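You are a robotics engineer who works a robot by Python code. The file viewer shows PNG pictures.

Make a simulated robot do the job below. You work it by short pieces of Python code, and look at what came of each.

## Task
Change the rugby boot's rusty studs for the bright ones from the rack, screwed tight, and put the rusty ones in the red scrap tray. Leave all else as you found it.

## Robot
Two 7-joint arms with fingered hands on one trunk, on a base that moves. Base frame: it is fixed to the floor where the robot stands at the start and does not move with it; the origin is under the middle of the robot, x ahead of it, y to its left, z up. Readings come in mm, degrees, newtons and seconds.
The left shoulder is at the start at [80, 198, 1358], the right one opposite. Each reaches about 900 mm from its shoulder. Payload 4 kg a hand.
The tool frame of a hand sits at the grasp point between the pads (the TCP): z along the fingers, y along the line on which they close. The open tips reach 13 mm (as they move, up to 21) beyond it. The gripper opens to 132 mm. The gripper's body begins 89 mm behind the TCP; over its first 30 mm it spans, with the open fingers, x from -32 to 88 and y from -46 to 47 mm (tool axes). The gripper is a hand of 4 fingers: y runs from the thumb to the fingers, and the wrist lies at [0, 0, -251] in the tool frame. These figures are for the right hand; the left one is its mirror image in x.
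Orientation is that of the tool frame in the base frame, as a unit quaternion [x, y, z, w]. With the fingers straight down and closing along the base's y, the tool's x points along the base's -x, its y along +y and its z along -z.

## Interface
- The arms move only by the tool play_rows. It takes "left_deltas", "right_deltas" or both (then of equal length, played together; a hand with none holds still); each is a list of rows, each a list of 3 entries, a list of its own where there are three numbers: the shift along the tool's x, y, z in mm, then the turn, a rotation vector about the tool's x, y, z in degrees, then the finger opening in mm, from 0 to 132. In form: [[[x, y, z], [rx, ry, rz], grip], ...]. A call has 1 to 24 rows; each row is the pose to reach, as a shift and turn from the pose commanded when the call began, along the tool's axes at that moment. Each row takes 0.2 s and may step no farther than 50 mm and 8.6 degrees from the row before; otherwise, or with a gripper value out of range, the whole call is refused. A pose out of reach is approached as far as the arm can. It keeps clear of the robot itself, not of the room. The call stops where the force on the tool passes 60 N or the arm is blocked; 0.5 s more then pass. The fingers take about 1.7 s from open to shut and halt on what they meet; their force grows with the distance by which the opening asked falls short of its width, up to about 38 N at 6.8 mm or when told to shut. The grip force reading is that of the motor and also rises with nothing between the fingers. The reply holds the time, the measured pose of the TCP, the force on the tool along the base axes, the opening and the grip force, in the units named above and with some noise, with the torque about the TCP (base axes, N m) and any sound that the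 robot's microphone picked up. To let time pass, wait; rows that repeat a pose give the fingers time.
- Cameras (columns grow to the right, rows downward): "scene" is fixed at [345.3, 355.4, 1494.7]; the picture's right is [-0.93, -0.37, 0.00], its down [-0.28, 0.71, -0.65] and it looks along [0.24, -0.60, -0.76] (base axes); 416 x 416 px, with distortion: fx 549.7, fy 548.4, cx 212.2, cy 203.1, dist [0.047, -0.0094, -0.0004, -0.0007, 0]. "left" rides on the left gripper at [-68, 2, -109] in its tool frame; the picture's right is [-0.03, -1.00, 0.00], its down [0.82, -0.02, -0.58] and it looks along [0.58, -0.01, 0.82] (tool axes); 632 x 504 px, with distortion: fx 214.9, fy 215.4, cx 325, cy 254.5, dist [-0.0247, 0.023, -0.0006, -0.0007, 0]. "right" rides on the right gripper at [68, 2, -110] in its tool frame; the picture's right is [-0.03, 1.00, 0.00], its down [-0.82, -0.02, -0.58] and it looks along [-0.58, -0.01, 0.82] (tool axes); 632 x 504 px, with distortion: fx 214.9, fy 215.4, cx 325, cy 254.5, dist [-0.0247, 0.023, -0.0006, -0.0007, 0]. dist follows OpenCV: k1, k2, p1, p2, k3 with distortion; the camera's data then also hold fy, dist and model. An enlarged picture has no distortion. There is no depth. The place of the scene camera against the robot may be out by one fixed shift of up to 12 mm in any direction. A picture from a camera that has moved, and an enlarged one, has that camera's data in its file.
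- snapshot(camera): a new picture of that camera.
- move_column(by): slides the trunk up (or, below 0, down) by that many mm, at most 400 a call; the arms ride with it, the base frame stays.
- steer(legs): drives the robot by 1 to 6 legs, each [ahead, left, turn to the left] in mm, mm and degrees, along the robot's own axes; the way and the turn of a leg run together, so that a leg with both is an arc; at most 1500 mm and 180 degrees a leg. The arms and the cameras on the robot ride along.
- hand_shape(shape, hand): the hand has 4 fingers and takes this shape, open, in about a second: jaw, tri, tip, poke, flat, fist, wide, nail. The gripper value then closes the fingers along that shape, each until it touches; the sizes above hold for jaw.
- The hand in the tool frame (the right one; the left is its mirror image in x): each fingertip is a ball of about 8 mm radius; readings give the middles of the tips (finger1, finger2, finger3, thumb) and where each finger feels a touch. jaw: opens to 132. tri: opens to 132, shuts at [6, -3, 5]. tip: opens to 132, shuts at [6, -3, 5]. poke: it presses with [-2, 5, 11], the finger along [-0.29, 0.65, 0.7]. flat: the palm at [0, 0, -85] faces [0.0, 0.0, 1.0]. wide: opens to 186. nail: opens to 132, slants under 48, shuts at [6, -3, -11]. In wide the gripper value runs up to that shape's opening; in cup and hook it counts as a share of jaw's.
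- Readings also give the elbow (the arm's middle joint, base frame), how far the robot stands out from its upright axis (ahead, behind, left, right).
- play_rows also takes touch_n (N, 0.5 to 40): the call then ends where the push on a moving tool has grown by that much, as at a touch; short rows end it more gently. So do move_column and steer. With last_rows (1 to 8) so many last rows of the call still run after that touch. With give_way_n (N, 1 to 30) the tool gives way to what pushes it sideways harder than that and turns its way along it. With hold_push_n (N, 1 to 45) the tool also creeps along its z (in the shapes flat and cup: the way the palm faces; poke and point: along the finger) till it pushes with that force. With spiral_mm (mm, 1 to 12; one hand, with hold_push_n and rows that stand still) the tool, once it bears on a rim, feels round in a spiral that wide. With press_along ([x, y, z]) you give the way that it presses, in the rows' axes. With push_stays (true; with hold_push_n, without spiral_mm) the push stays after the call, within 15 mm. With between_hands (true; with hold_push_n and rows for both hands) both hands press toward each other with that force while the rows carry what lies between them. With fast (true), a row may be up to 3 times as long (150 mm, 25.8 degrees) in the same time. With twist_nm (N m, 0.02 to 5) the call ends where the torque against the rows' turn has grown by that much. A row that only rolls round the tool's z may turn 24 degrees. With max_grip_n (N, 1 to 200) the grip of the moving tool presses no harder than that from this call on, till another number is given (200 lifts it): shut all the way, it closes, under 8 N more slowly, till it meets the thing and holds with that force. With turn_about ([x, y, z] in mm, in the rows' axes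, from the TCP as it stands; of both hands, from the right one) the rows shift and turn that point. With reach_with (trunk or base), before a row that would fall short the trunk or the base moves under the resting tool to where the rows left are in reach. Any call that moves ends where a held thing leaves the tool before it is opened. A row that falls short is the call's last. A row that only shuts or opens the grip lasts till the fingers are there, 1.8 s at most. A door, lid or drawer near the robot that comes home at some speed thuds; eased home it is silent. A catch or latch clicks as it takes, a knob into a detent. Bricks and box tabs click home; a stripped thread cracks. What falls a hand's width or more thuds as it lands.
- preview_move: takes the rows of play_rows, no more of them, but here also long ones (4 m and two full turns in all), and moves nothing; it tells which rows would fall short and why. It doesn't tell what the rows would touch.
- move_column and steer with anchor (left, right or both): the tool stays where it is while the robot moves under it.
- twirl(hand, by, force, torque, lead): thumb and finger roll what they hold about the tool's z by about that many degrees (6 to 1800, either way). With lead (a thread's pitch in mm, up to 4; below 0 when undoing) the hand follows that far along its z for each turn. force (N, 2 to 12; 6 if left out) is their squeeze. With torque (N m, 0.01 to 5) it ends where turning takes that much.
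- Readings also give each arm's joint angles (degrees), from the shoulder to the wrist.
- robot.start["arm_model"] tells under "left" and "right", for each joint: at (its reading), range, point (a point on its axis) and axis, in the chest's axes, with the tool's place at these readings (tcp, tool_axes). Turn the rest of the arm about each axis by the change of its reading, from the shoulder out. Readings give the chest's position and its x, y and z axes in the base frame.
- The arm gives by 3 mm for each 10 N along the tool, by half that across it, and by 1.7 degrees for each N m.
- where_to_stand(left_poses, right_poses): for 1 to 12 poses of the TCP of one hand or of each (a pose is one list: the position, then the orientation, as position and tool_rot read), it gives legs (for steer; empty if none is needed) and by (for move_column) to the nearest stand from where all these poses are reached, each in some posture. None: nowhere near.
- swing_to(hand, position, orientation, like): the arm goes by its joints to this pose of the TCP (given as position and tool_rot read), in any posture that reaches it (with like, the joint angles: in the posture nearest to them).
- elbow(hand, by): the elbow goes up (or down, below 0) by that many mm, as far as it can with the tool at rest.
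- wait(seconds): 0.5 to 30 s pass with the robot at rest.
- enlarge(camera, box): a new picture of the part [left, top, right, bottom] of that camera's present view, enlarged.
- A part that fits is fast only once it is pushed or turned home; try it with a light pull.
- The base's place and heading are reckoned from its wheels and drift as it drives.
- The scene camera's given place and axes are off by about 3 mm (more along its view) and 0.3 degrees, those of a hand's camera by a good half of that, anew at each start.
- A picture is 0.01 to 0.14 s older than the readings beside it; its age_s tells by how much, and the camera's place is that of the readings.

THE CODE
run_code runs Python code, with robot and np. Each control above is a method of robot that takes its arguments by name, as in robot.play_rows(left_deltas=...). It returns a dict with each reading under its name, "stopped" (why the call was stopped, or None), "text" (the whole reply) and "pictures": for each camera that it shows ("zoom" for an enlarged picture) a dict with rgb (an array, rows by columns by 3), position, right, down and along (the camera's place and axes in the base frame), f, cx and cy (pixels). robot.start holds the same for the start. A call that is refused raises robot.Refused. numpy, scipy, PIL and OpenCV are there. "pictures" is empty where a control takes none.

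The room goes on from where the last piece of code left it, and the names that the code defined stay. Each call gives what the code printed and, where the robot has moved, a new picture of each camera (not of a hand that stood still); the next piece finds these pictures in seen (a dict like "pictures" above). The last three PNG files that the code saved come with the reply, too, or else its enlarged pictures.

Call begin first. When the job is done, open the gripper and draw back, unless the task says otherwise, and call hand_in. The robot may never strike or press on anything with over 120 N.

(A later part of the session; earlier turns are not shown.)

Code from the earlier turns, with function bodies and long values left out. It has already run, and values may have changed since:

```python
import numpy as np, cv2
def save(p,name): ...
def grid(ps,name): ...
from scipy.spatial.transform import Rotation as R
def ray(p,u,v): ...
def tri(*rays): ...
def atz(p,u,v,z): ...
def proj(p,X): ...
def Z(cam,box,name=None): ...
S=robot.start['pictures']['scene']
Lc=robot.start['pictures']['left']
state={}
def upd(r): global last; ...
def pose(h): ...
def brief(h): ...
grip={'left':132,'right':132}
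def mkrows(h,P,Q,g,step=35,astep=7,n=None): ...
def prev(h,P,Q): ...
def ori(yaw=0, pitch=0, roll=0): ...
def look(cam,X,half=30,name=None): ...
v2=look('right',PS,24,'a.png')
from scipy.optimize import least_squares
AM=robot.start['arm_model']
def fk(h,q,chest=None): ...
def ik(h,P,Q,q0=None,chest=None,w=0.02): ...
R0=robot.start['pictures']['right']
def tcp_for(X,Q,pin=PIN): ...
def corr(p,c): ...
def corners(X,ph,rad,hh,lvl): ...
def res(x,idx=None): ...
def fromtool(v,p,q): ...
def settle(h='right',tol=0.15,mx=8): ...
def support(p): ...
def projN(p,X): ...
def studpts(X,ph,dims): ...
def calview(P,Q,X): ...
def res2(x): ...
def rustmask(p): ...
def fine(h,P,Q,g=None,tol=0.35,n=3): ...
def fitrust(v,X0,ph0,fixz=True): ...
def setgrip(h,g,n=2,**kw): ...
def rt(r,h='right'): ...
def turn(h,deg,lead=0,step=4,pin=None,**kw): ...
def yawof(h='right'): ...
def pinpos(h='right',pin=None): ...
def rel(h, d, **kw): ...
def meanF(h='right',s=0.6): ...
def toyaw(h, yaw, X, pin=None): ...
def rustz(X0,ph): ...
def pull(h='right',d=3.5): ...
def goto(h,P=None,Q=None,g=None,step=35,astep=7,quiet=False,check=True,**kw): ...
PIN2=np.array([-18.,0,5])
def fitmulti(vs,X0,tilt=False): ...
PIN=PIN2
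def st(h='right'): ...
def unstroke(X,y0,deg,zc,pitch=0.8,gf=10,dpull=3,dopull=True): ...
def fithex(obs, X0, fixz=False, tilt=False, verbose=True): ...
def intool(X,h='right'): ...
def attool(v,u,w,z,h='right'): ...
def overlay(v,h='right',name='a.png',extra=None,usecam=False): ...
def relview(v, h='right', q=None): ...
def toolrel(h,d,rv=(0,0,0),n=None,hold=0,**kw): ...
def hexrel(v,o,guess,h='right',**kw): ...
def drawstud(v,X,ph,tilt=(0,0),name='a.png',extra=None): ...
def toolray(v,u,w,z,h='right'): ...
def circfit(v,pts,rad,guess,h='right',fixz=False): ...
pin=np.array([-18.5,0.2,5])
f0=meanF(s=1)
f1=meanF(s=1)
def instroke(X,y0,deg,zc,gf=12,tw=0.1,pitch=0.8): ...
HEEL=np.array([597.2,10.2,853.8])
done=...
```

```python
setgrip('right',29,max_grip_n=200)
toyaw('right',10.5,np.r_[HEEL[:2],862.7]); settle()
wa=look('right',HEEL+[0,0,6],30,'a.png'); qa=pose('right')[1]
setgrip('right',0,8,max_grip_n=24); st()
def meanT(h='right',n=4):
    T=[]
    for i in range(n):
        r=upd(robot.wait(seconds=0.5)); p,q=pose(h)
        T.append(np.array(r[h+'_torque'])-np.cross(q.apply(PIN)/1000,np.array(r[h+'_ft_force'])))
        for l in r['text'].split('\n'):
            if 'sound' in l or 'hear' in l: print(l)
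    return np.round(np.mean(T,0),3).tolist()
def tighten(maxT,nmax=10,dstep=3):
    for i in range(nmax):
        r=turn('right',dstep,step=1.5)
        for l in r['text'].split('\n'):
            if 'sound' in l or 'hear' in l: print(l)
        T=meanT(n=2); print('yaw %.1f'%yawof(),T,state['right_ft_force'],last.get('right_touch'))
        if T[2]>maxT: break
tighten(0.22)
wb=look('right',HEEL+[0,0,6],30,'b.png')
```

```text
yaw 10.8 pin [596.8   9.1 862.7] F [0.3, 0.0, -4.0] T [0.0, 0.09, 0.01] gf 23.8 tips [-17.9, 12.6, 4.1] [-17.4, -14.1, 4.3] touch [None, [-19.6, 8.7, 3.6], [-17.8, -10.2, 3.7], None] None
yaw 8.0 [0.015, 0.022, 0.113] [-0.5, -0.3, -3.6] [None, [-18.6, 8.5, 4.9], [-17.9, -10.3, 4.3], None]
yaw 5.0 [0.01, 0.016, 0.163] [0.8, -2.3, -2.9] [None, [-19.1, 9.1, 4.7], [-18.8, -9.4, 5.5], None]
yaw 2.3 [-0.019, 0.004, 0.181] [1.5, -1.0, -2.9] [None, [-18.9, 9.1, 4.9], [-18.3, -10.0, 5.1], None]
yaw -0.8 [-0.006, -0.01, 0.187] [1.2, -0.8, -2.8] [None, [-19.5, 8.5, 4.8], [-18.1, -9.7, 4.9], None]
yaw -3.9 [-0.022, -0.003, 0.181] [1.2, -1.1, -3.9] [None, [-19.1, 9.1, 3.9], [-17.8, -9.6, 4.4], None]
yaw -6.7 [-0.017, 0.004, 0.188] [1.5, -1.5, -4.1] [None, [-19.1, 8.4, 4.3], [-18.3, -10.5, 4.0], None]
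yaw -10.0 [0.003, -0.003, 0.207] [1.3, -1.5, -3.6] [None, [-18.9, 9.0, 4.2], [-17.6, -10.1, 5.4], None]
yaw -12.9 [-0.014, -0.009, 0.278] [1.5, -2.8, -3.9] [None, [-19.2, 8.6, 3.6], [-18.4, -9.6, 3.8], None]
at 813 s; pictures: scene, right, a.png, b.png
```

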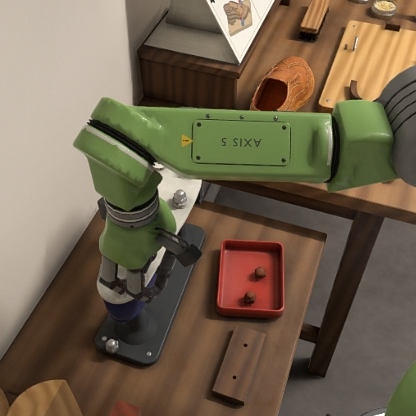

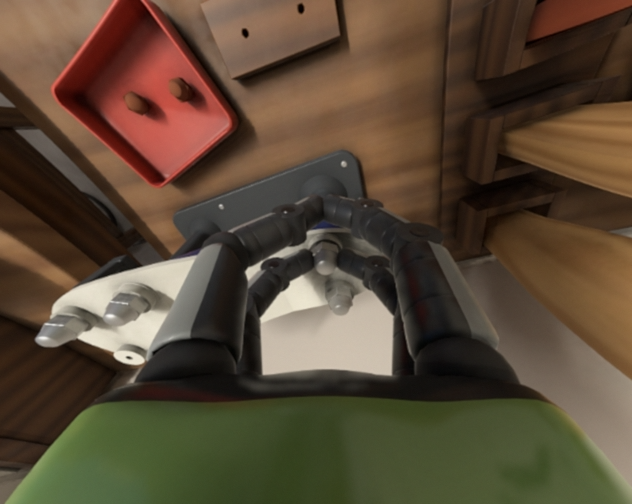

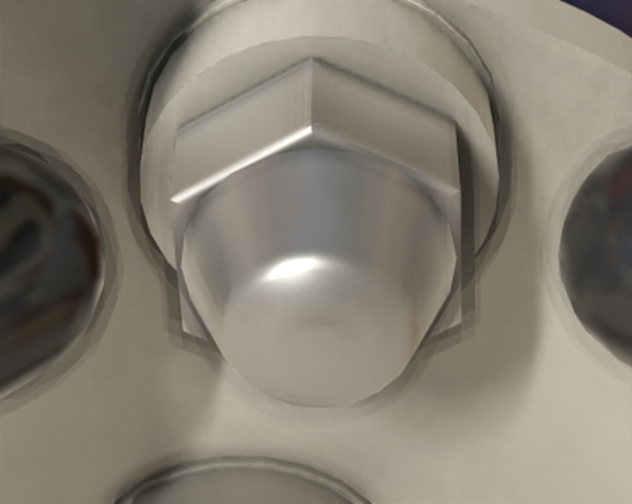

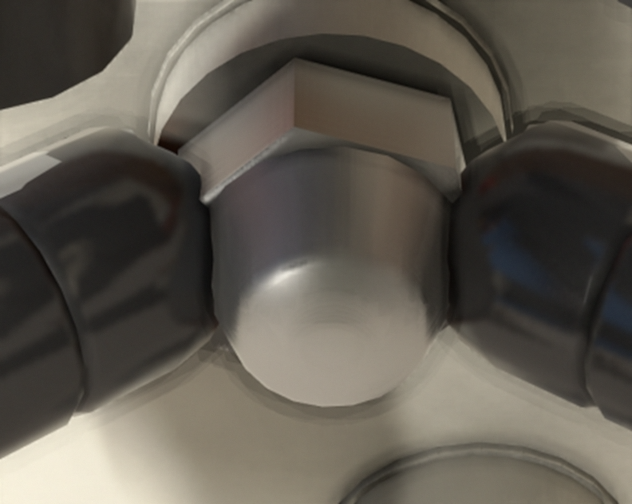

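```python
tighten(0.5,nmax=1,dstep=2)
setgrip('right',29,max_grip_n=200)
toyaw('right',-1,np.r_[HEEL[:2],866]); settle()
wa=look('right',HEEL+[0,0,6],34,'a.png')
```

```text
yaw -14.6 [-0.015, 0.002, 0.313] [2.6, -2.8, -3.4] [None, [-19.1, 8.5, 4.2], [-17.6, -10.2, 3.6], None]
at 821 s; pictures: scene, right, a.png
```

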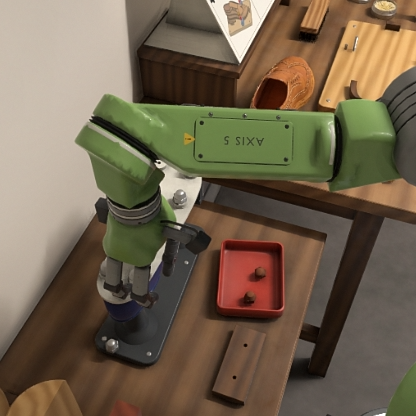

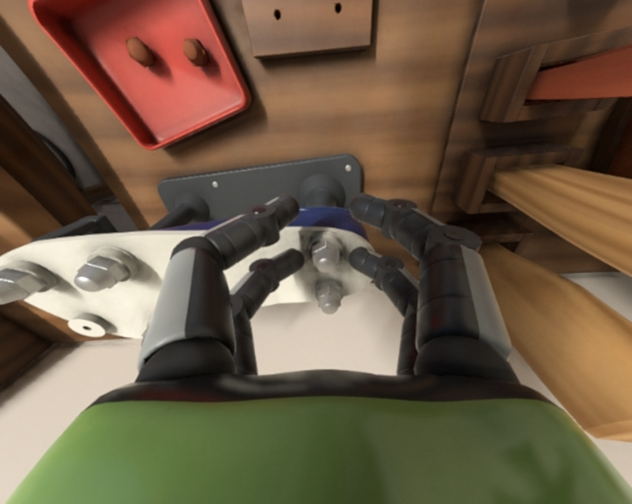

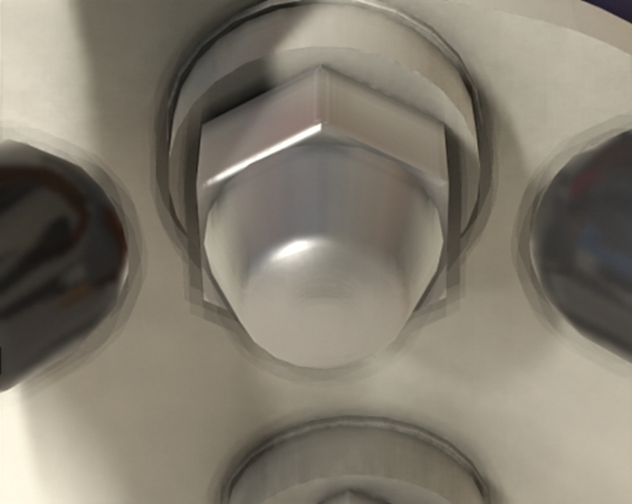

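```python
rel('right',[0,0,45])
goto('right',[600,40,930],ori(40),g=100,quiet=True); settle()
M1=robot.snapshot(camera='right')['pictures']['right']; save(M1,'a.png')
goto('right',[540,70,930],ori(0),g=100,quiet=True); settle()
M2=robot.snapshot(camera='right')['pictures']['right']
m2=Z('right',[230,130,480,329],'b.png')
```

```text
at 829 s; pictures: scene, right, a.png, b.png
```

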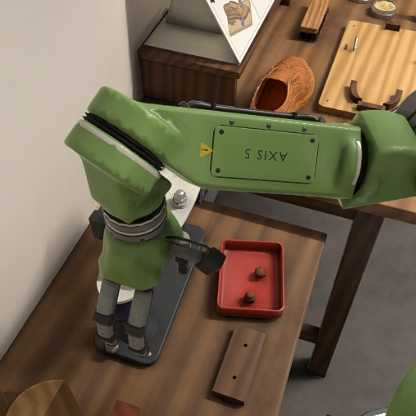

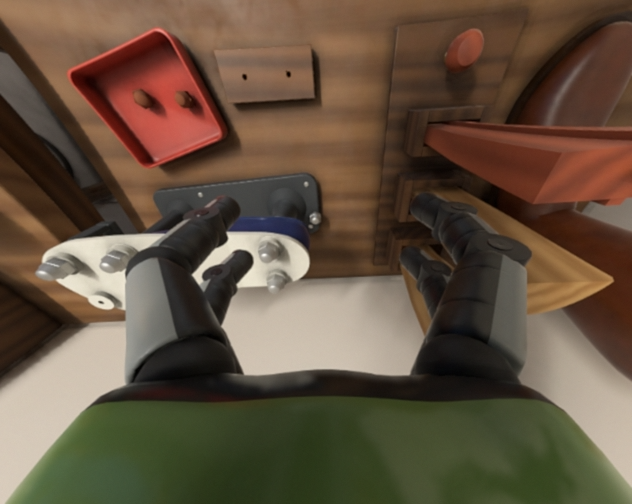

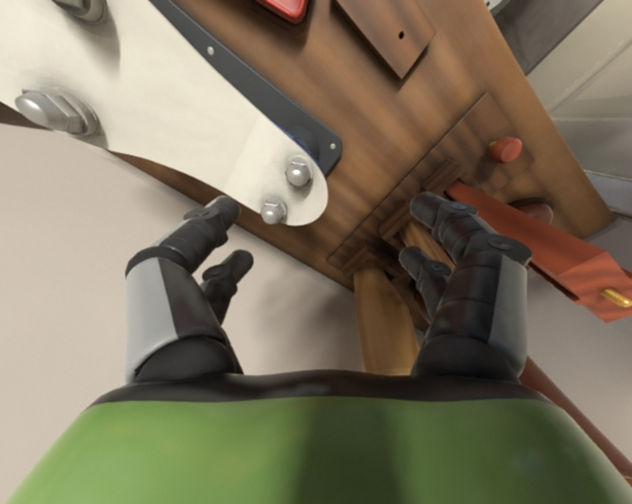

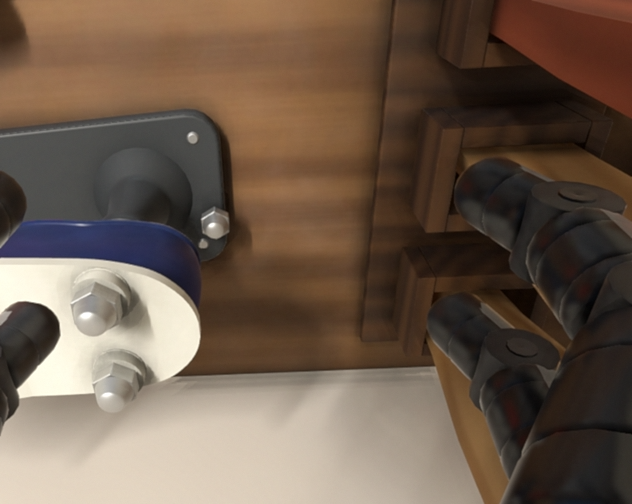

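```python
print('sole outline')
for u,v in((100,258),(140,266),(170,280),(192,302),(200,330),(192,358),(170,378),(130,390),(60,395)): print(atz(m2,u,v,847))
print('base board edge',atz(m2,390,40,684),atz(m2,363,338,684))
print('holder',atz(m2,428,110,690),atz(m2,415,228,690),atz(m2,442,128,725),atz(m2,425,232,725))
print('plate',atz(m2,222,140,690),atz(m2,228,225,690),atz(m2,195,110,690),atz(m2,205,262,690))
print('post base',atz(m2,192,195,690),atz(m2,140,148,690),atz(m2,95,195,690))
print('red top',tri(ray(M2,535,204),ray(M1,578,303)),tri(ray(M2,562,152),ray(M1,560,275)))
print('wood board bottoms',atz(m2,462,150,715),atz(m2,432,296,715),atz(M2,428,126,715))
y=fithex([(m2,[(215,206,0),(228,214,0),(202,214,0)])],np.array([636,53,696.5]),fixz=True)
# boot side from the low view
print('scene',atz(S,48,380,920),atz(S,125,402,920))
low=None
print('M2 yellow tip',ray(M2,614,280),ray(M2,527,314))
```

```text
sole outline
[579.5  13.5 847. ]
[583.6  29.4 847. ]
[590.7  41.1 847. ]
[602.1  49.5 847. ]
[617.3  52.  847. ]
[633.6  47.2 847. ]
[645.9  35.7 847. ]
[653.3  15.4 847. ]
[655.8 -19.5 847. ]
base board edge [526.9 161.5 684. ] [752.  170.2 684. ]
holder [566.2 189.4 690. ] [648.  194.8 690. ] [567.  187.6 725. ] [633.4 189.5 725. ]
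plate [582.   59.3 690. ] [642.6  61.  690. ] [562.9  43.1 690. ] [672.5  42.8 690. ]
post base [619.3  37.1 690. ] [586.    5.5 690. ] [617.8 -29.7 690. ]
red top (array([521.6, 182.8, 941.3]), array([7.9, 7.9])) (array([507.8, 227.4, 894.5]), array([8.2, 8.2]))
wood board bottoms [583.6 206.  715. ] [690.1 207.4 715. ] [500.3 207.7 715. ]
[635.8  52.5 696.5  58.5   0.    0. ] rms 0.24
scene [596.1 196.8 920. ] [508.5 188.3 920. ]
M2 yellow tip (array([ 471.4,   73. , 1040.3]), array([ 0.4,  0.8, -0.5])) (array([ 471.4,   73. , 1040.3]), array([ 0.6,  0.7, -0.5]))
at 829 s; pictures: none, as the robot has not moved
```

```python
PSx=np.array([636,53,696.5])
def ik_base(h,P,Q,bx,by,bh,dz,q0=None):
    B=R.from_euler('z',bh,degrees=True)
    Pl=B.inv().apply(np.array(P)-[bx,by,0]); Ql=B.inv()*Q
    q,e=ik(h,Pl,Ql,q0=q0,chest=np.array([0,0,1358+dz]))
    pts=fk(h,q,np.array([0,0,1358+dz]))[2]; return q,round(float(e),1),B.apply(pts)+[bx,by,0]
for yaw in (-105,-120):
  Q=ori(yaw,15); P=tcp_for(PSx+[0,0,5.5],Q,PIN2); print('yaw',yaw,P)
  for b in ((60,0,25,-200),(60,60,25,-150),(80,80,20,-200),(80,120,10,-200),(100,100,25,-100),(60,60,30,-280)):
    for q0 in ([-20,20,20,50,130,120,160],[-20,20,20,50,130,120,-160]):
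        q,e,pts=ik_base('right',P,Q,*b,q0=q0)
        if e<2: print(b,q,e,'elbow',pts[3],'wrist',pts[5])
  print(robot.where_to_stand(right_poses=[list(P)+list(Q.as_quat())])['text'] if False else '')
try:
    Q=ori(-105,15); P=tcp_for(PSx+[0,0,5.5],Q,PIN2)
    print(robot.where_to_stand(right_poses=[[P.tolist(),Q.as_quat().tolist()]])['text'])
except Exception as e: print(e)
```

```text
yaw -105 [640.8  71.  702.2]
(60, 0, 25, -200) [ -7.3  20.8  32.6  46.  113.2 142.7 168.5] 0.0 elbow [398.1 -29.9 930.4] wrist [657.6 133.8 945. ]
(60, 0, 25, -200) [  -7.3   18.    64.2    2.1  130.5  117.2 -172. ] 0.0 elbow [ 404.   -26.2 1011.4] wrist [657.6 133.8 945. ]
(60, 60, 25, -150) [ -1.4  15.8  27.2  53.2 118.5 134.3 169.3] 0.0 elbow [382.4  -2.5 948.3] wrist [657.6 133.8 945. ]
(60, 60, 25, -150) [  -1.4   10.1   66.4    2.3  134.2  108.1 -172. ] 0.0 elbow [ 395.5    4.  1038.9] wrist [657.6 133.9 945. ]
(80, 80, 20, -200) [ -6.    8.3  43.6  50.1 109.8 145.4 159.4] 0.0 elbow [382.6  -0.1 916.7] wrist [657.6 133.8 945. ]
(80, 120, 10, -200) [-12.7  14.7  37.8  48.5 112.1 141.8 159. ] 0.0 elbow [374.9  15.7 922.2] wrist [657.6 133.8 945. ]
(100, 100, 25, -100) [  1.    5.8  25.   62.1 122.4 128.1 171.7] 0.0 elbow [377.6   9.1 965.3] wrist [657.6 133.8 945. ]
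(100, 100, 25, -100) [   1.    -5.1   69.4   12.3  135.6  104.3 -172. ] 0.0 elbow [ 394.1   16.5 1050.5] wrist [657.6 133.9 945. ]
(60, 60, 30, -280) [  4.5   0.6  73.2  31.8 102.7 153.4 151.4] 0.0 elbow [383.6   3.2 898. ] wrist [657.6 133.8 945. ]

yaw -120 [645.3  69.2 702.2]
(60, 0, 25, -200) [ -5.4  33.9   6.6  61.8 106.2 154.6 172. ] 0.0 elbow [414.  -29.  914.7] wrist [677.8 125.5 945. ]
(60, 0, 25, -200) [  -5.4   21.8   42.    29.9  121.3  135.9 -172. ] 0.0 elbow [413.  -29.5 960.8] wrist [677.8 125.5 945. ]
(60, 60, 25, -150) [   0.5   15.2   40.5   34.2  125.6  127.8 -172. ] 0.0 elbow [400.2  -1.  981.4] wrist [677.8 125.5 945. ]
(80, 80, 20, -200) [ -4.1  12.7  40.4  47.8 109.9 148.5 170.7] 0.0 elbow [398.1   0.4 922.4] wrist [677.8 125.5 945. ]
(80, 80, 20, -200) [  -4.1    7.8   67.1   14.7  125.9  127.2 -172. ] 0.0 elbow [399.5   1.1 983. ] wrist [677.8 125.5 945. ]
(80, 120, 10, -200) [-11.   19.7  33.7  46.2 112.5 144.6 170.9] 0.0 elbow [391.3  15.7 929.1] wrist [677.8 125.5 945. ]
(80, 120, 10, -200) [ -11.    15.6   62.     9.7  128.   122.7 -172. ] 0.0 elbow [394.8  17.  995.4] wrist [677.8 125.5 945. ]
(100, 100, 25, -100) [   3.     4.1   38.4   45.6  127.3  124.2 -172. ] 0.0 elbow [396.2  11.7 991.2] wrist [677.8 125.5 945. ]
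(60, 60, 30, -280) [  6.4   5.2  70.9  27.9 102.8 156.4 162.9] 0.0 elbow [398.6   3.5 905.7] wrist [677.8 125.5 945. ]

a pose must be a list of 7 entries
at 829 s; pictures: none, as the robot has not moved
```

```python
goto('right',[590,20,1000],ori(90,20),g=132,quiet=True); settle()
B1=robot.snapshot(camera='right')['pictures']['right']; b1=Z('right',[130,130,520,441],'a.png')
goto('right',[500,20,980],ori(70,25),g=132,quiet=True); settle()
B2=robot.snapshot(camera='right')['pictures']['right']; b2=Z('right',[130,130,520,441],'b.png')
```

```text
at 835 s; pictures: scene, right, a.png, b.png
```

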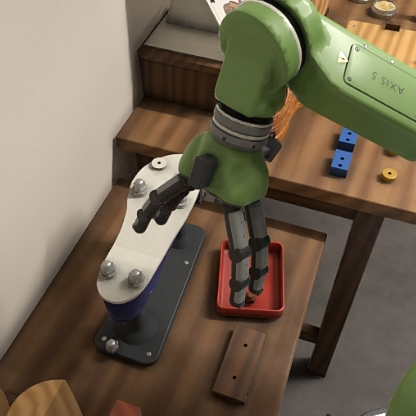

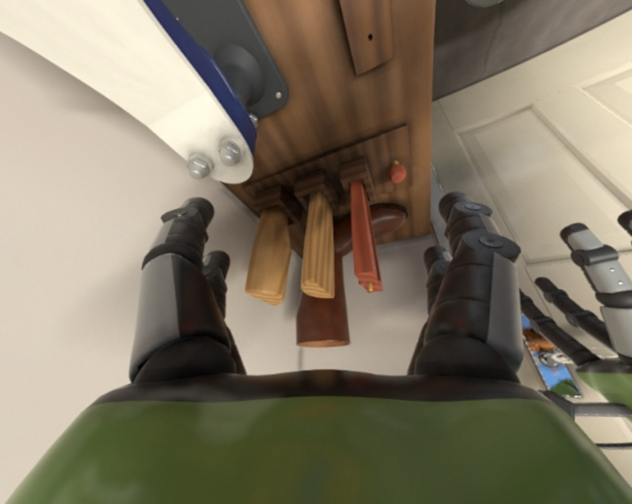

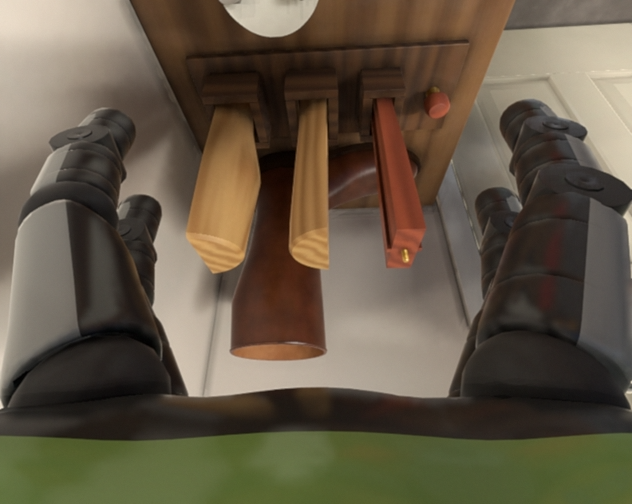

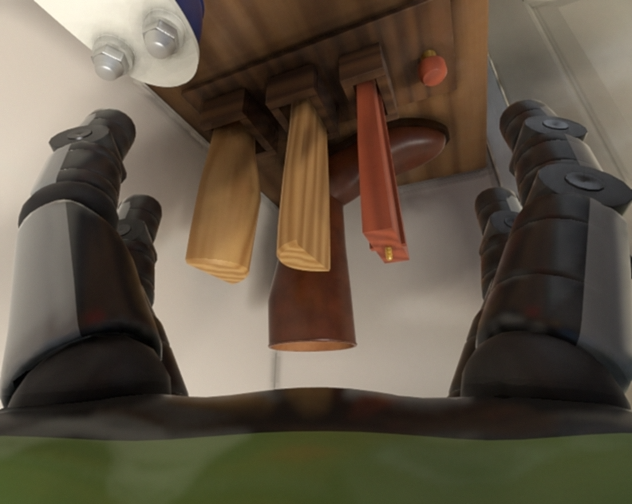

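```python
for n,a,b in (('far near-left',(186,235),(187,259)),('far back',(212,273),(233,284)),('mid near',(327,228),(291,239)),('mid back',(329,268),(330,271)),('red near a',(396,229),(364,232)),('red near b',(425,229),(392,227)),('red brass',(406,258),(388,256)),('mid bottom',(326,100),(305,100)),('holder mid',(336,75),(313,65)),('far bottom',(215,107),(213,128))):
    print(n,tri(ray(b1,*a),ray(b2,*b)))
```

```text
far near-left (array([712.5, 194.5, 920.1]), array([0.5, 0.5]))
far back (array([711.2, 279.9, 922.4]), array([0.8, 0.8]))
mid near (array([582.8, 176.2, 926.3]), array([0.9, 0.9]))
mid back (array([579.9, 271.1, 924.1]), array([1.6, 1.6]))
red near a (array([520.2, 190.6, 922.4]), array([0.7, 0.7]))
red near b (array([495.2, 188. , 923.9]), array([0.1, 0.1]))
red brass (array([506.9, 224.4, 934.8]), array([0.3, 0.3]))
mid bottom (array([578.2, 191.7, 740.2]), array([0., 0.]))
holder mid (array([564.5, 185.9, 695.3]), array([2.7, 2.7]))
far bottom (array([717.6, 203.4, 730.3]), array([1.7, 1.7]))
at 835 s; pictures: none, as the robot has not moved
```

```python
def ik_el(h,P,Q,b,q0):
    bx,by,bh,dz=b; B=R.from_euler('z',bh,degrees=True); Pl=B.inv().apply(np.array(P)-[bx,by,0]); Ql=B.inv()*Q; ch=np.array([0,0,1358+dz])
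    lo,hi=np.array(AM[h]['range']).T; mid=(lo+hi)/2; half=(hi-lo)/2
    def f(q):
        p,r,_=fk(h,q,ch); return np.r_[p-Pl,(r*Ql.inv()).as_rotvec(degrees=True)*3,1.5*((q-mid)/half)**8]
    s=least_squares(f,q0,bounds=(lo,hi)); pts=B.apply(fk(h,s.x,ch)[2])+[bx,by,0]
    return s.x,round(float(np.linalg.norm(s.fun[:6])),1),pts
for b in ((95,45,25,-100),(95,45,25,-170),(110,20,25,-150),(110,70,25,-100)):
  print(b)
  for yaw,sg in ((-100,1),(-105,1),(-120,-1),(-128,-1),(-135,-1)):
    Q=ori(yaw,14); P=tcp_for(PSx+[0,0,5.5],Q,PIN2)
    q,e,pts=ik_el('right',P,Q,b,[0,15,30,50,125,125,160*sg]); 
    q2,e2,_=ik_el('right',P+[0,0,200],Q,b,q)
    print('  ',yaw,q,e,'elbow',pts[3],'| high',q2,e2)
```

```text
(95, 45, 25, -100)
   -100 [ -5.1  25.5  -8.9  78.4 121.5 130.8 170.8] 0.0 elbow [384.1 -22.8 955.9] | high [ -5.1  -4.6  85.3  24.8 105.  151.8 152.8] 0.0
   -105 [ -4.1  28.2 -12.   78.9 121.1 133.1 172. ] 6.2 elbow [390.6 -22.3 958.9] | high [ -4.5  -2.9  84.5  23.5 104.9 152.8 156.6] 0.0
   -120 [  -2.6    8.1   52.9   17.6  136.9  110.2 -157.3] 0.0 elbow [ 416.9  -13.3 1042.1] | high [  -3.2    0.1   95.     2.   120.7  135.7 -172. ] 11.8
   -128 [  -1.4   10.    49.1   20.3  137.2  112.5 -152. ] 0.0 elbow [ 422.1  -14.9 1037.6] | high [  -1.5    4.5   90.9    2.   118.4  141.6 -172. ] 1.1
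   -135 [  -0.4   11.5   45.4   23.5  137.3  114.8 -147.4] 0.0 elbow [ 425.6  -17.2 1032.4] | high [  -0.4    5.2   86.4    7.9  115.   147.8 -171. ] 0.1
(95, 45, 25, -170)
   -100 [ -5.1  10.   25.9  67.9 108.4 147.8 156.4] 0.0 elbow [386.1 -21.6 908. ] | high [ -5.2   1.4  95.   13.1  93.4 164.  140.8] 6.0
   -105 [ -4.5  12.7  22.1  69.3 107.1 150.3 158.9] 0.0 elbow [391.4 -20.4 907. ] | high [ -4.6   3.4  95.   10.   94.3 164.  145.7] 5.0
   -120 [  -2.6    2.4   69.9   13.6  131.1  120.9 -164.1] 0.0 elbow [ 408.1  -17.9 1003.9] | high [  -4.5    6.6   95.     2.   112.9  144.5 -172. ] 43.6
   -128 [  -1.4    4.2   66.9   15.5  131.2  123.2 -158.6] 0.0 elbow [ 414.   -19.  1000.4] | high [  -2.6    7.4   95.     2.   111.7  148.9 -172. ] 30.5
   -135 [  -0.4    5.4   64.5   17.3  131.4  125.  -153.8] 0.0 elbow [418.4 -20.6 997.2] | high [  -1.     8.    95.     2.   110.   153.2 -172. ] 20.1
(110, 20, 25, -150)
   -100 [ -8.7  23.3  -3.4  84.  107.8 149.3 159. ] 0.0 elbow [396.2 -38.  908.3] | high [ -8.7  -1.6  93.7  16.5  94.6 163.6 145.2] 0.1
   -105 [ -8.1  25.6  -6.4  84.3 107.7 150.4 162.7] 0.0 elbow [401.  -36.9 910.1] | high [ -8.1   0.1  93.5  14.3  95.5 163.7 150. ] 0.1
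   -120 [  -6.1    3.3   65.3   15.7  132.9  119.1 -159.3] 0.0 elbow [ 418.7  -33.  1012.7] | high [  -7.4    5.    95.     2.   113.9  145.  -172. ] 28.8
   -128 [  -4.9    4.9   62.2   17.9  133.1  121.3 -153.9] 0.0 elbow [ 424.   -34.2 1008.8] | high [  -5.5    5.7   95.     2.   112.3  149.6 -172. ] 16.0
   -135 [  -3.8    6.    59.8   19.9  133.4  123.1 -149.1] 0.0 elbow [ 427.8  -36.  1005.2] | high [  -4.     6.3   95.     2.   110.2  154.2 -172. ] 6.4
(110, 70, 25, -100)
   -100 [ -3.3  20.4  -8.3  85.  119.1 133.8 166.4] 0.0 elbow [379.1 -14.2 944.3] | high [ -3.3 -12.7  88.8  31.4 100.9 156.  146.8] 0.0
   -105 [ -2.7  21.7  -8.9  83.9 119.2 134.6 170.4] 0.0 elbow [384.4 -12.9 946.4] | high [ -2.7 -11.2  88.7  29.2 101.2 156.5 151.1] 0.0
   -120 [  -0.7   -0.5   62.2   16.8  136.8  109.7 -158.9] 0.0 elbow [ 412.6   -4.6 1042.4] | high [  -2.1   -1.2   95.     2.   118.1  137.6 -172. ] 24.7
   -128 [   0.5    1.4   58.7   19.3  136.9  112.2 -153.7] 0.0 elbow [ 417.9   -5.9 1037.8] | high [  -0.    -0.3   95.     2.   117.4  141.8 -172. ] 11.1
   -135 [   1.6    2.9   55.5   22.   137.1  114.4 -149.1] 0.0 elbow [ 421.6   -7.8 1033. ] | high [   1.6   -2.7   95.     6.7  115.4  146.6 -172. ] 0.6
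at 835 s; pictures: none, as the robot has not moved
```

```python
low=dict(R0); 
for k in('position','right','down','along'): low[k]=v2[k]
def atx(p,u,v,x):
    o,d=ray(p,u,v); return o+d*(x-o[0])/d[0]
for n,(u,v) in dict(ankle=(372,290),mid=(375,312),top=(376,333),sole=(379,338),post=(353,273),post2=(352,245)).items(): print(n,atx(low,u,v,617))
print('upper near side',[atz(m2,u,v,790) for u,v in((100,221),(160,226),(192,246),(201,280))])
print('wall/table',atz(m2,300,371,678.5), atz(M2,340,277,678.5))
# legs of benches at floor level, base outline
print('legB foot',atz(seen['scene'],318,372,0), 'legA', atz(Lc,425,128,0))
for z in (200,300): print('base',z,[atz(Lc,u,v,z) for u,v in((345,145),(293,180),(400,180),(305,152),(390,155))])
```

```text
ankle [617.   46.8 783.4]
mid [617.   48.6 812.8]
top [617.   47.9 839.3]
sole [617.   51.3 845.5]
post [617.   21.9 759.1]
post2 [617.   22.5 717.5]
upper near side [array([590. ,  -0.3, 790. ]), array([593.5,  29.8, 790. ]), array([605.3,  45.2, 790. ]), array([626.3,  48.6, 790. ])]
wall/table [792.3 119.7 678.5] [791.8  99.4 678.5]
legB foot [ 303.2 -353.     0. ] legA [ 293.9 -365.3    0. ]
base 200 [array([243.9,   7.2, 200. ]), array([105.7, 215.1, 200. ]), array([ 118.1, -234.3,  200. ]), array([215. , 161.7, 200. ]), array([ 213.4, -173. ,  200. ])]
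base 300 [array([258.2,  15.9, 300. ]), array([135.2, 201. , 300. ]), array([ 146.2, -199.3,  300. ]), array([232.5, 153.5, 300. ]), array([ 231.1, -144.7,  300. ])]
at 835 s; pictures: none, as the robot has not moved
```

```python
goto('right',[450,-150,1000],ori(90),g=34)
setgrip('left',40)
r=upd(robot.steer(legs=[[0,0,25]])); print(r['stopped'],r['robot x, y, heading'],r['left_position'],r['right_position'])
```

```text
right t 837.2 pos [ 449.6 -149.9  999.9] z [0.001, 0.004, -1.0] y [-1.0, 0.004, -0.001] F [0.4, -0.2, 0.5] T [0.0, -0.04, 0.02] w 39.5 gf 14.8 stopped None
None [0.3, -2.8, 25.0] [175.8, 320.1, 943.9] [469.7, 53.8, 1000.0]
at 842 s; pictures: scene, right, left
```

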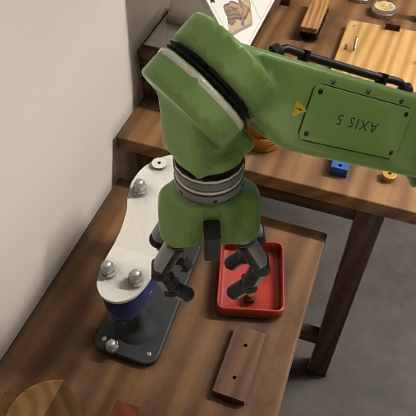

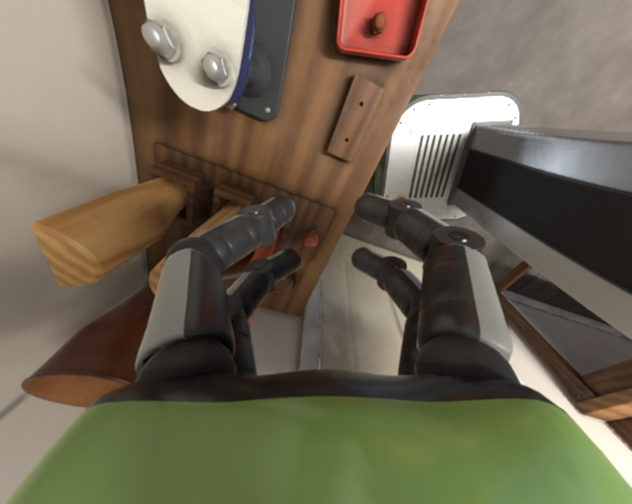

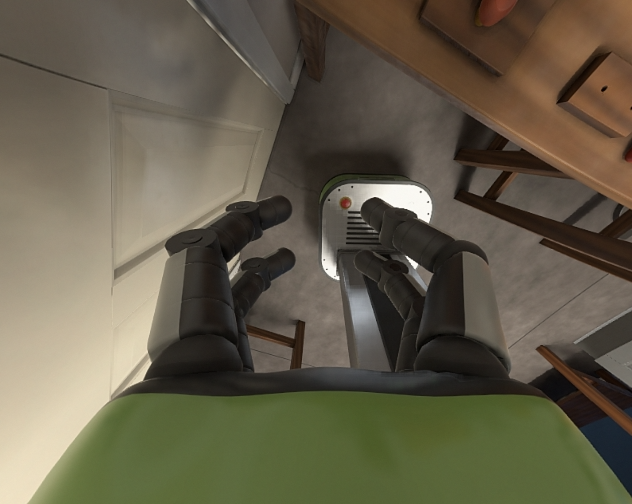

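```python
r=upd(robot.steer(legs=[[108,0,0]])); print(r['stopped'],r['robot x, y, heading'],r['left_position'],r['right_position'],r['chest position'],r['right_joint angles'],r['stands out'])
settle()
N1=robot.snapshot(camera='right')['pictures']['right']
n1=look('right',[620,30,850],70,'a.png')
```

```text
None [100.6, 46.6, 24.6] [277.1, 364.4, 943.4] [571.7, 98.2, 999.4] [104.2, 48.9, 1381.1] [-7.2, -27.7, 80.4, 61.6, 117.0, 151.6, -55.5] [515.0, 275.0, 280.0, 275.0]
at 846 s; pictures: scene, right, left, a.png
```

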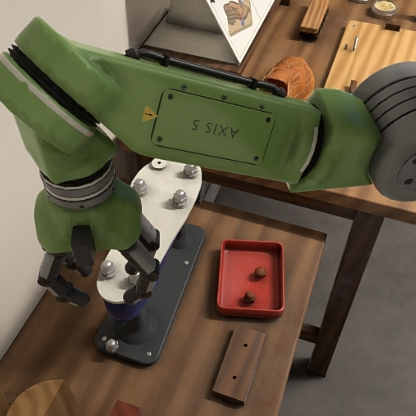

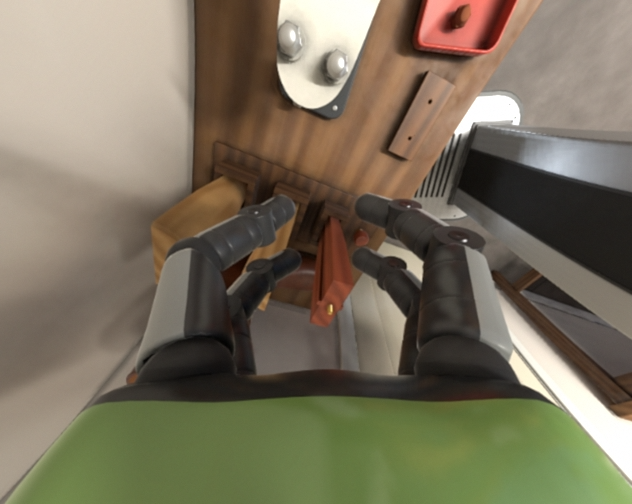

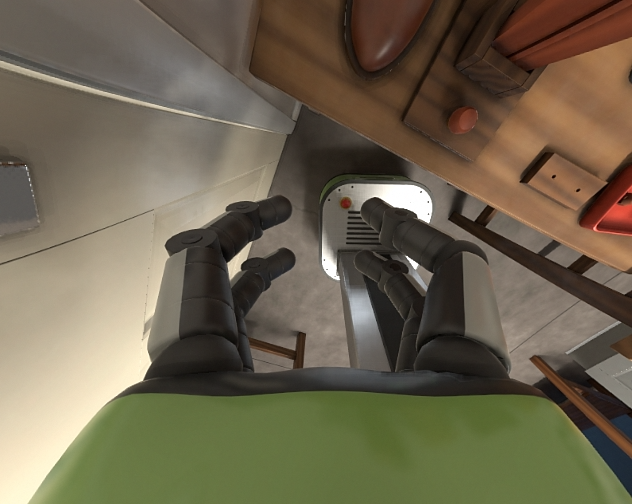

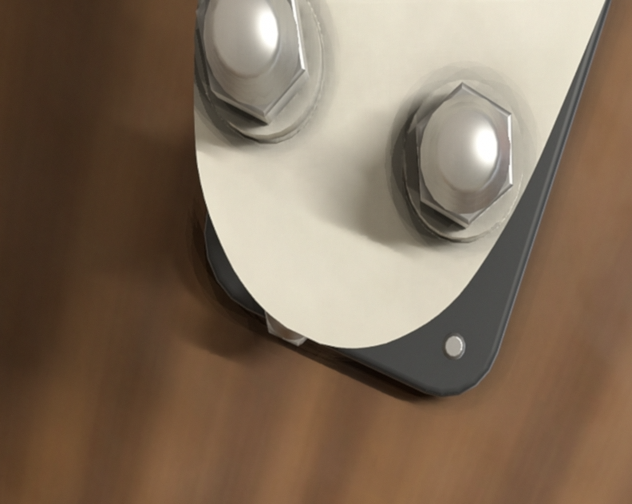

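```python
print('heel stud now',atz(n1,465,150,868),'screw',atz(n1,455,346,691),'before',atz(m2,193,138,691))
for yaw in (170,228):
    Q=ori(yaw); goto('right',tcp_for([610,60,985],Q,PIN2),Q); print(state['right_joint angles'])
QP=ori(228,15); nrm=np.array([0.669,0.743,0])
P=tcp_for(np.r_[PSx[:2],930]+nrm*20,QP,PIN2); prev('right',P,QP)
```

```text
heel stud now [597.5   5.7 868. ] screw [579.4  34.8 691. ] before [580.   40.7 691. ]
right t 848.0 pos [628.5  57.4 989.8] z [-0.002, 0.002, -1.0] y [-0.173, -0.985, -0.002] F [-0.4, 0.5, 0.5] T [-0.01, 0.03, 0.0] w 33.7 gf 0.1 stopped None
[1.9, -21.5, 85.0, 44.7, 127.2, 138.7, -110.2]
right t 850.2 pos [623.5  73.7 991.1] z [0.003, -0.001, -1.0] y [0.745, -0.667, 0.003] F [0.5, -0.9, 0.5] T [0.02, 0.01, 0.0] w 33.7 gf 0.0 stopped None
[-0.7, -23.2, 90.9, 38.5, 129.9, 134.4, -162.8]
every row is in reach
right fingertips at the last pose, as now bent (base frame): [[690.0, 77.0, 920.0], [667.0, 51.0, 929.0], [630.0, 85.0, 929.0], [654.0, 112.0, 919.0]]
at 850 s; pictures: scene, right
```

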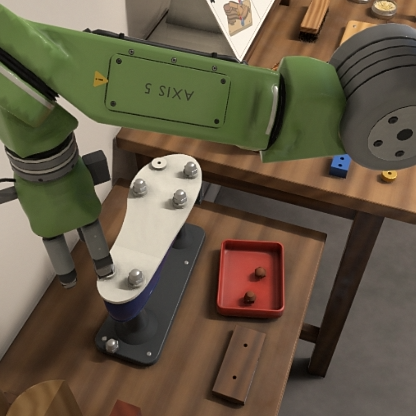

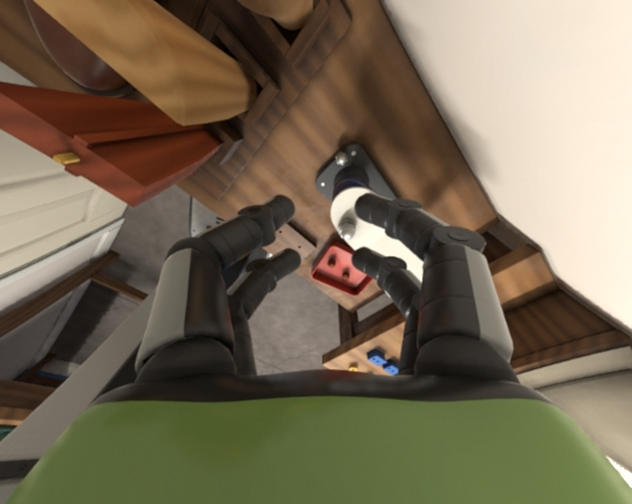

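```python
OFF=np.array([0,-5.5,0]); PSx=np.array([636,53,696.5])+OFF
P=tcp_for(np.r_[PSx[:2],925]+nrm*20,QP,PIN2)
goto('right',P,QP,g=32,step=20); settle(); print(state['right_joint angles'],state['chest position'],state['right_elbow'],state['stands out'])
n2=look('right',PSx+[0,0,6],22,'a.png')
```

```text
right t 851.4 pos [660.5  76.8 924.5] z [-0.177, -0.193, -0.965] y [0.738, -0.674, -0.001] F [0.3, -0.4, 0.3] T [-0.02, -0.01, -0.01] w 32.2 gf 0.1 stopped None
[-1.9, 7.9, 65.7, 17.5, 125.9, 132.3, -160.3] [102.0, 46.3, 1376.1] [427.9, -13.3, 1198.6] [646.0, 275.0, 280.0, 275.0]
at 854 s; pictures: scene, right, a.png
```

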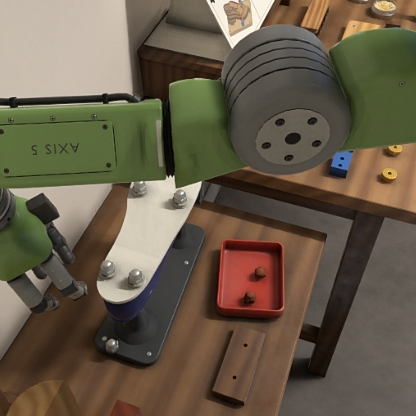

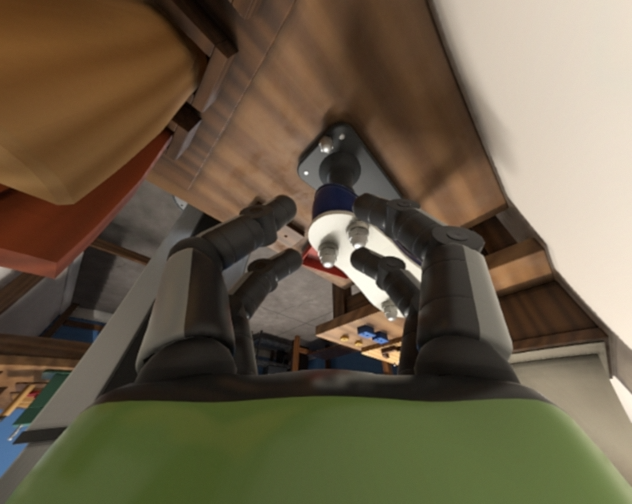

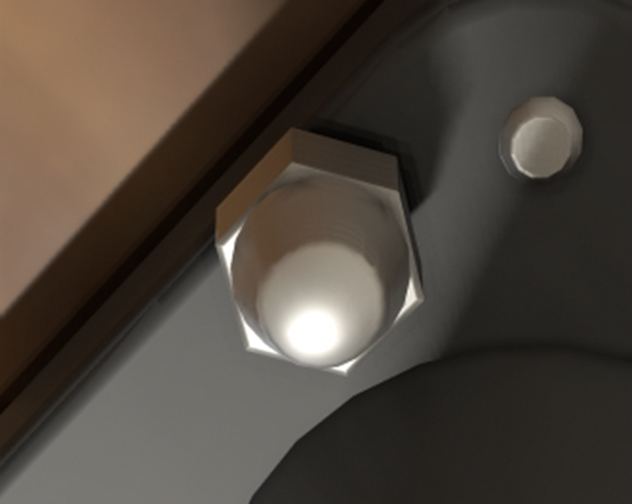

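```python
y=fithex([(n2,[(294,127,0),(395,155,0),(217,206,0),(294,163,1),(400,191,1),(424,300,1),(347,375,1),(247,349,1),(217,244,1)])],PSx)
y=fithex([(n2,[(294,127,0),(395,155,0),(217,206,0),(294,163,1),(400,191,1),(424,300,1),(347,375,1),(247,349,1),(217,244,1)])],PSx,fixz=True)
N2=seen['right']; print('cam',N2['position'])
for u,v in((430,10),(470,110),(505,200)): print('wall',atz(N2,u,v,678.5))
for u,v in((75,203),(30,180),(0,140),(0,60)): print('board top',atz(N2,u,v,921))
for u,v in((309,240),(316,220),(340,211),(365,222)): print('sole',atz(N2,u,v,847))
```

```text
[636.6  47.6 698.8   1.2   0.    0. ] rms 0.10
[635.9  46.9 696.5   1.1   0.    0. ] rms 0.12
cam [ 724.7  145.3 1012.8]
wall [796.3  60.8 678.5]
wall [800.6 -62.8 678.5]
wall [ 802.6 -267.   678.5]
board top [586.3 183.8 921. ]
board top [589.5 197.3 921. ]
board top [606.7 203.5 921. ]
board top [642.1 200.9 921. ]
sole [592.7  32.  847. ]
sole [619.1  46.9 847. ]
sole [644.   38.6 847. ]
sole [653.1  10.1 847. ]
at 854 s; pictures: none, as the robot has not moved
```

```python
PSx=np.array([636.1,47.1,697.])
r=upd(robot.move_column(by=-90,touch_n=4)); settle(); st(); print(r['stopped'],state['chest position'],state['left_position'])
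```

```text
yaw -132.4 pin [648.   62.6 877.1] F [-0.4, -0.3, -0.3] T [0.03, 0.03, 0.01] gf 0.1 tips [-18.3, 24.0, 5.3] [-18.2, -24.7, 5.6] touch None None
None [101.7, 46.1, 1336.0] [273.5, 362.2, 899.1]
at 858 s; pictures: scene, right, left
```

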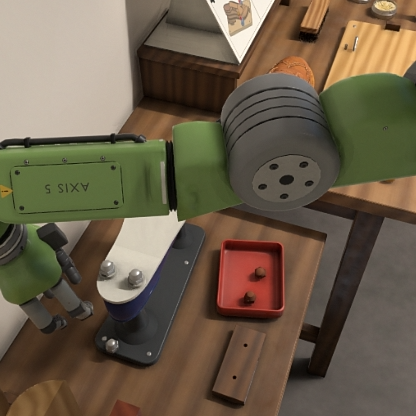

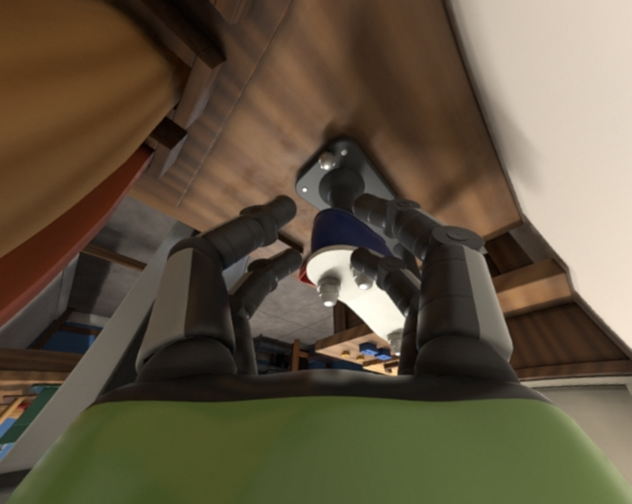

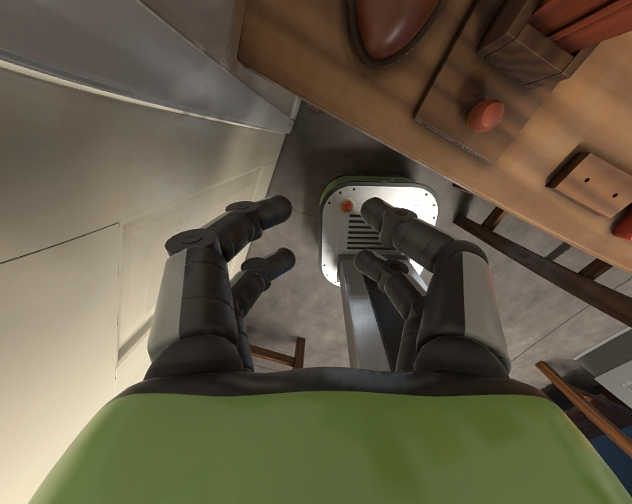

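```python
print(r['text']); print(state['trunk travel left (down, up)'])
```

```text
time_s: 857.2
left_position: [273.6, 362.0, 899.4]
left_tool_rot: [-0.212, 0.975, 0.013, 0.065]
left_ft_force: [-0.9, 0.5, 0.2]
left_torque: [0.0, 0.03, 0.01]
left_gripper_width: 40.2
left_finger_force: 0.2
left_shape: jaw
left_fingertips: [[-17.8, 27.3, 4.8], [18.2, 27.0, 4.6], [17.9, -27.8, 5.2], [-17.0, -27.9, 5.1]]
left_joint angles: [5.9, -34.6, 20.1, 134.8, 120.9, 148.0, -155.7]
left_elbow: [1.8, 205.5, 1025.0]
left hand out of reach, approached as far as the arm can: row 1 (row 1: the arm would meet the robot's body; short by 43.0 mm and 0.0 degrees)
right_position: [660.7, 76.4, 877.4]
right_tool_rot: [0.907, 0.4, -0.118, 0.053]
right_ft_force: [0.1, 0.2, -0.1]
right_torque: [-0.02, 0.01, 0.0]
right_gripper_width: 32.2
right_finger_force: 0.0
right_shape: tip
right_fingertips: [[18.1, 23.4, 5.7], [-18.3, 24.0, 5.3], [-18.2, -24.7, 5.6], [19.2, -24.3, 4.7]]
right_joint angles: [-1.9, 8.2, 63.2, 19.9, 125.6, 132.7, -160.6]
right_elbow: [427.2, -13.3, 1148.6]
trunk travel left (down, up): [-743.0, 97.0]
robot x, y, heading: [100.3, 46.5, 24.6]
stands out: [646.0, 275.0, 279.0, 275.0]
chest position: [101.7, 46.1, 1335.9]
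chest axes: [[0.9086, 0.4176, -0.0016], [-0.4176, 0.9086, 0.0], [0.0014, 0.0007, 1.0]]
stops so far: 1
[-743.0, 97.0]
at 858 s; pictures: none, as the robot has not moved
```

```python
prev('right',tcp_for(np.r_[PSx[:2],780]+nrm*20,QP,PIN2),QP)
prev('right',tcp_for(np.r_[PSx[:2],700],QP,PIN2),QP)
x_,y_,h_=state['robot x, y, heading']
for dz in (-22,-60,-100):
    print(dz,ik_el('right',tcp_for(np.r_[PSx[:2],702],QP,PIN2),QP,(x_,y_,h_,dz),state['right_joint angles'])[:2])
```

```text
every row is in reach
right fingertips at the last pose, as now bent (base frame): [[690.0, 72.0, 770.0], [667.0, 46.0, 780.0], [631.0, 78.0, 780.0], [655.0, 105.0, 770.0]]
every row is in reach
right fingertips at the last pose, as now bent (base frame): [[677.0, 57.0, 690.0], [653.0, 31.0, 700.0], [618.0, 63.0, 700.0], [641.0, 90.0, 690.0]]
-22 (array([  -1. ,   31. ,   -0.8,   43.4,  140.7,  106.1, -145.1]), 0.0)
-60 (array([  -1. ,   16.3,   32.9,   26.6,  139.3,  109.1, -146.8]), 0.0)
-100 (array([  -1. ,   10.1,   48.3,   21.2,  136.5,  114.5, -149.9]), 0.0)
at 858 s; pictures: scene
```

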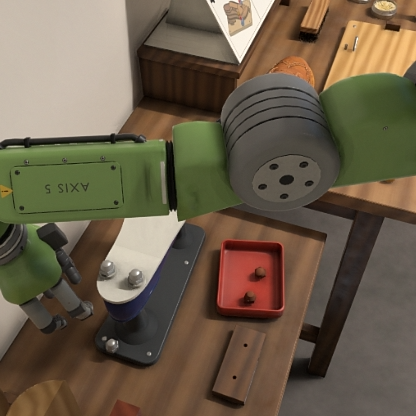

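```python
goto('right',tcp_for(np.r_[PSx[:2],785]+nrm*20,QP,PIN2),QP,step=8,touch_n=3); settle(); st(); print(state['right_joint angles'],state['right_elbow'])
```

```text
right t 862.7 pos [661.   74.5 784.3] z [-0.175, -0.196, -0.965] y [0.746, -0.666, -0.0] F [-0.3, -0.3, -0.1] T [-0.01, 0.0, 0.01] w 32.0 gf 0.0 stopped None
yaw -131.8 pin [648.6  60.9 784.7] F [0.3, 0.6, 0.3] T [0.0, -0.01, 0.0] gf 0.1 tips [-18.3, 24.0, 5.3] [-18.2, -24.7, 5.6] touch None None
[-1.8, 15.7, 42.1, 22.6, 135.9, 115.8, -149.9] [440.3, -7.4, 1114.2]
at 864 s; pictures: scene, right
```

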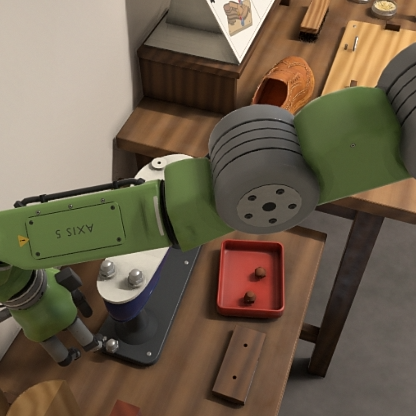

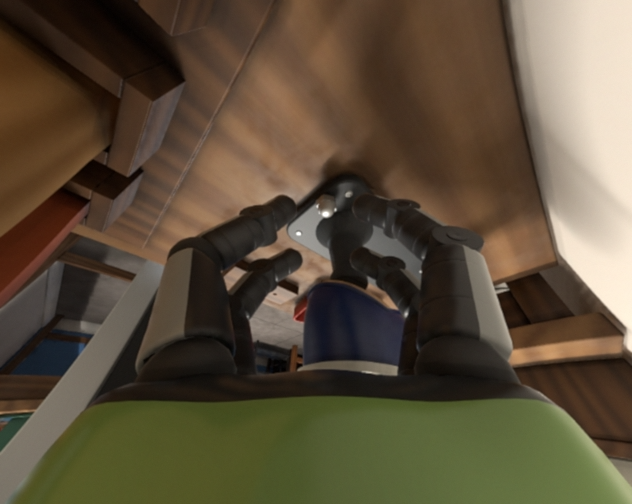

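```python
QP=ori(231,15); nrm=-QP.apply([0,0,1])*[1,1,0]; nrm/=np.linalg.norm(nrm)
goto('right',tcp_for(np.r_[PSx[:2],730]+nrm*7.5,QP,PIN2),QP,step=6,touch_n=3); settle(); st(); print(state['right_joint angles'],state['right_elbow'])
n3=look('right',PSx+[0,0,6],45,'a.png')
```

```text
right t 866.5 pos [654.   69.6 731.6] z [-0.163, -0.198, -0.967] y [0.775, -0.631, -0.001] F [-1.0, 0.0, 0.3] T [-0.03, -0.01, 0.0] w 32.0 gf 0.1 stopped None
yaw -129.2 pin [642.2  54.9 731.4] F [0.6, 0.0, 0.2] T [0.02, 0.0, 0.03] gf 0.0 tips [-18.3, 24.0, 5.3] [-18.2, -24.7, 5.6] touch None None
[-1.8, 19.4, 31.1, 22.5, 141.0, 104.7, -146.2] [442.7, -6.1, 1099.9]
at 868 s; pictures: scene, right, a.png
```

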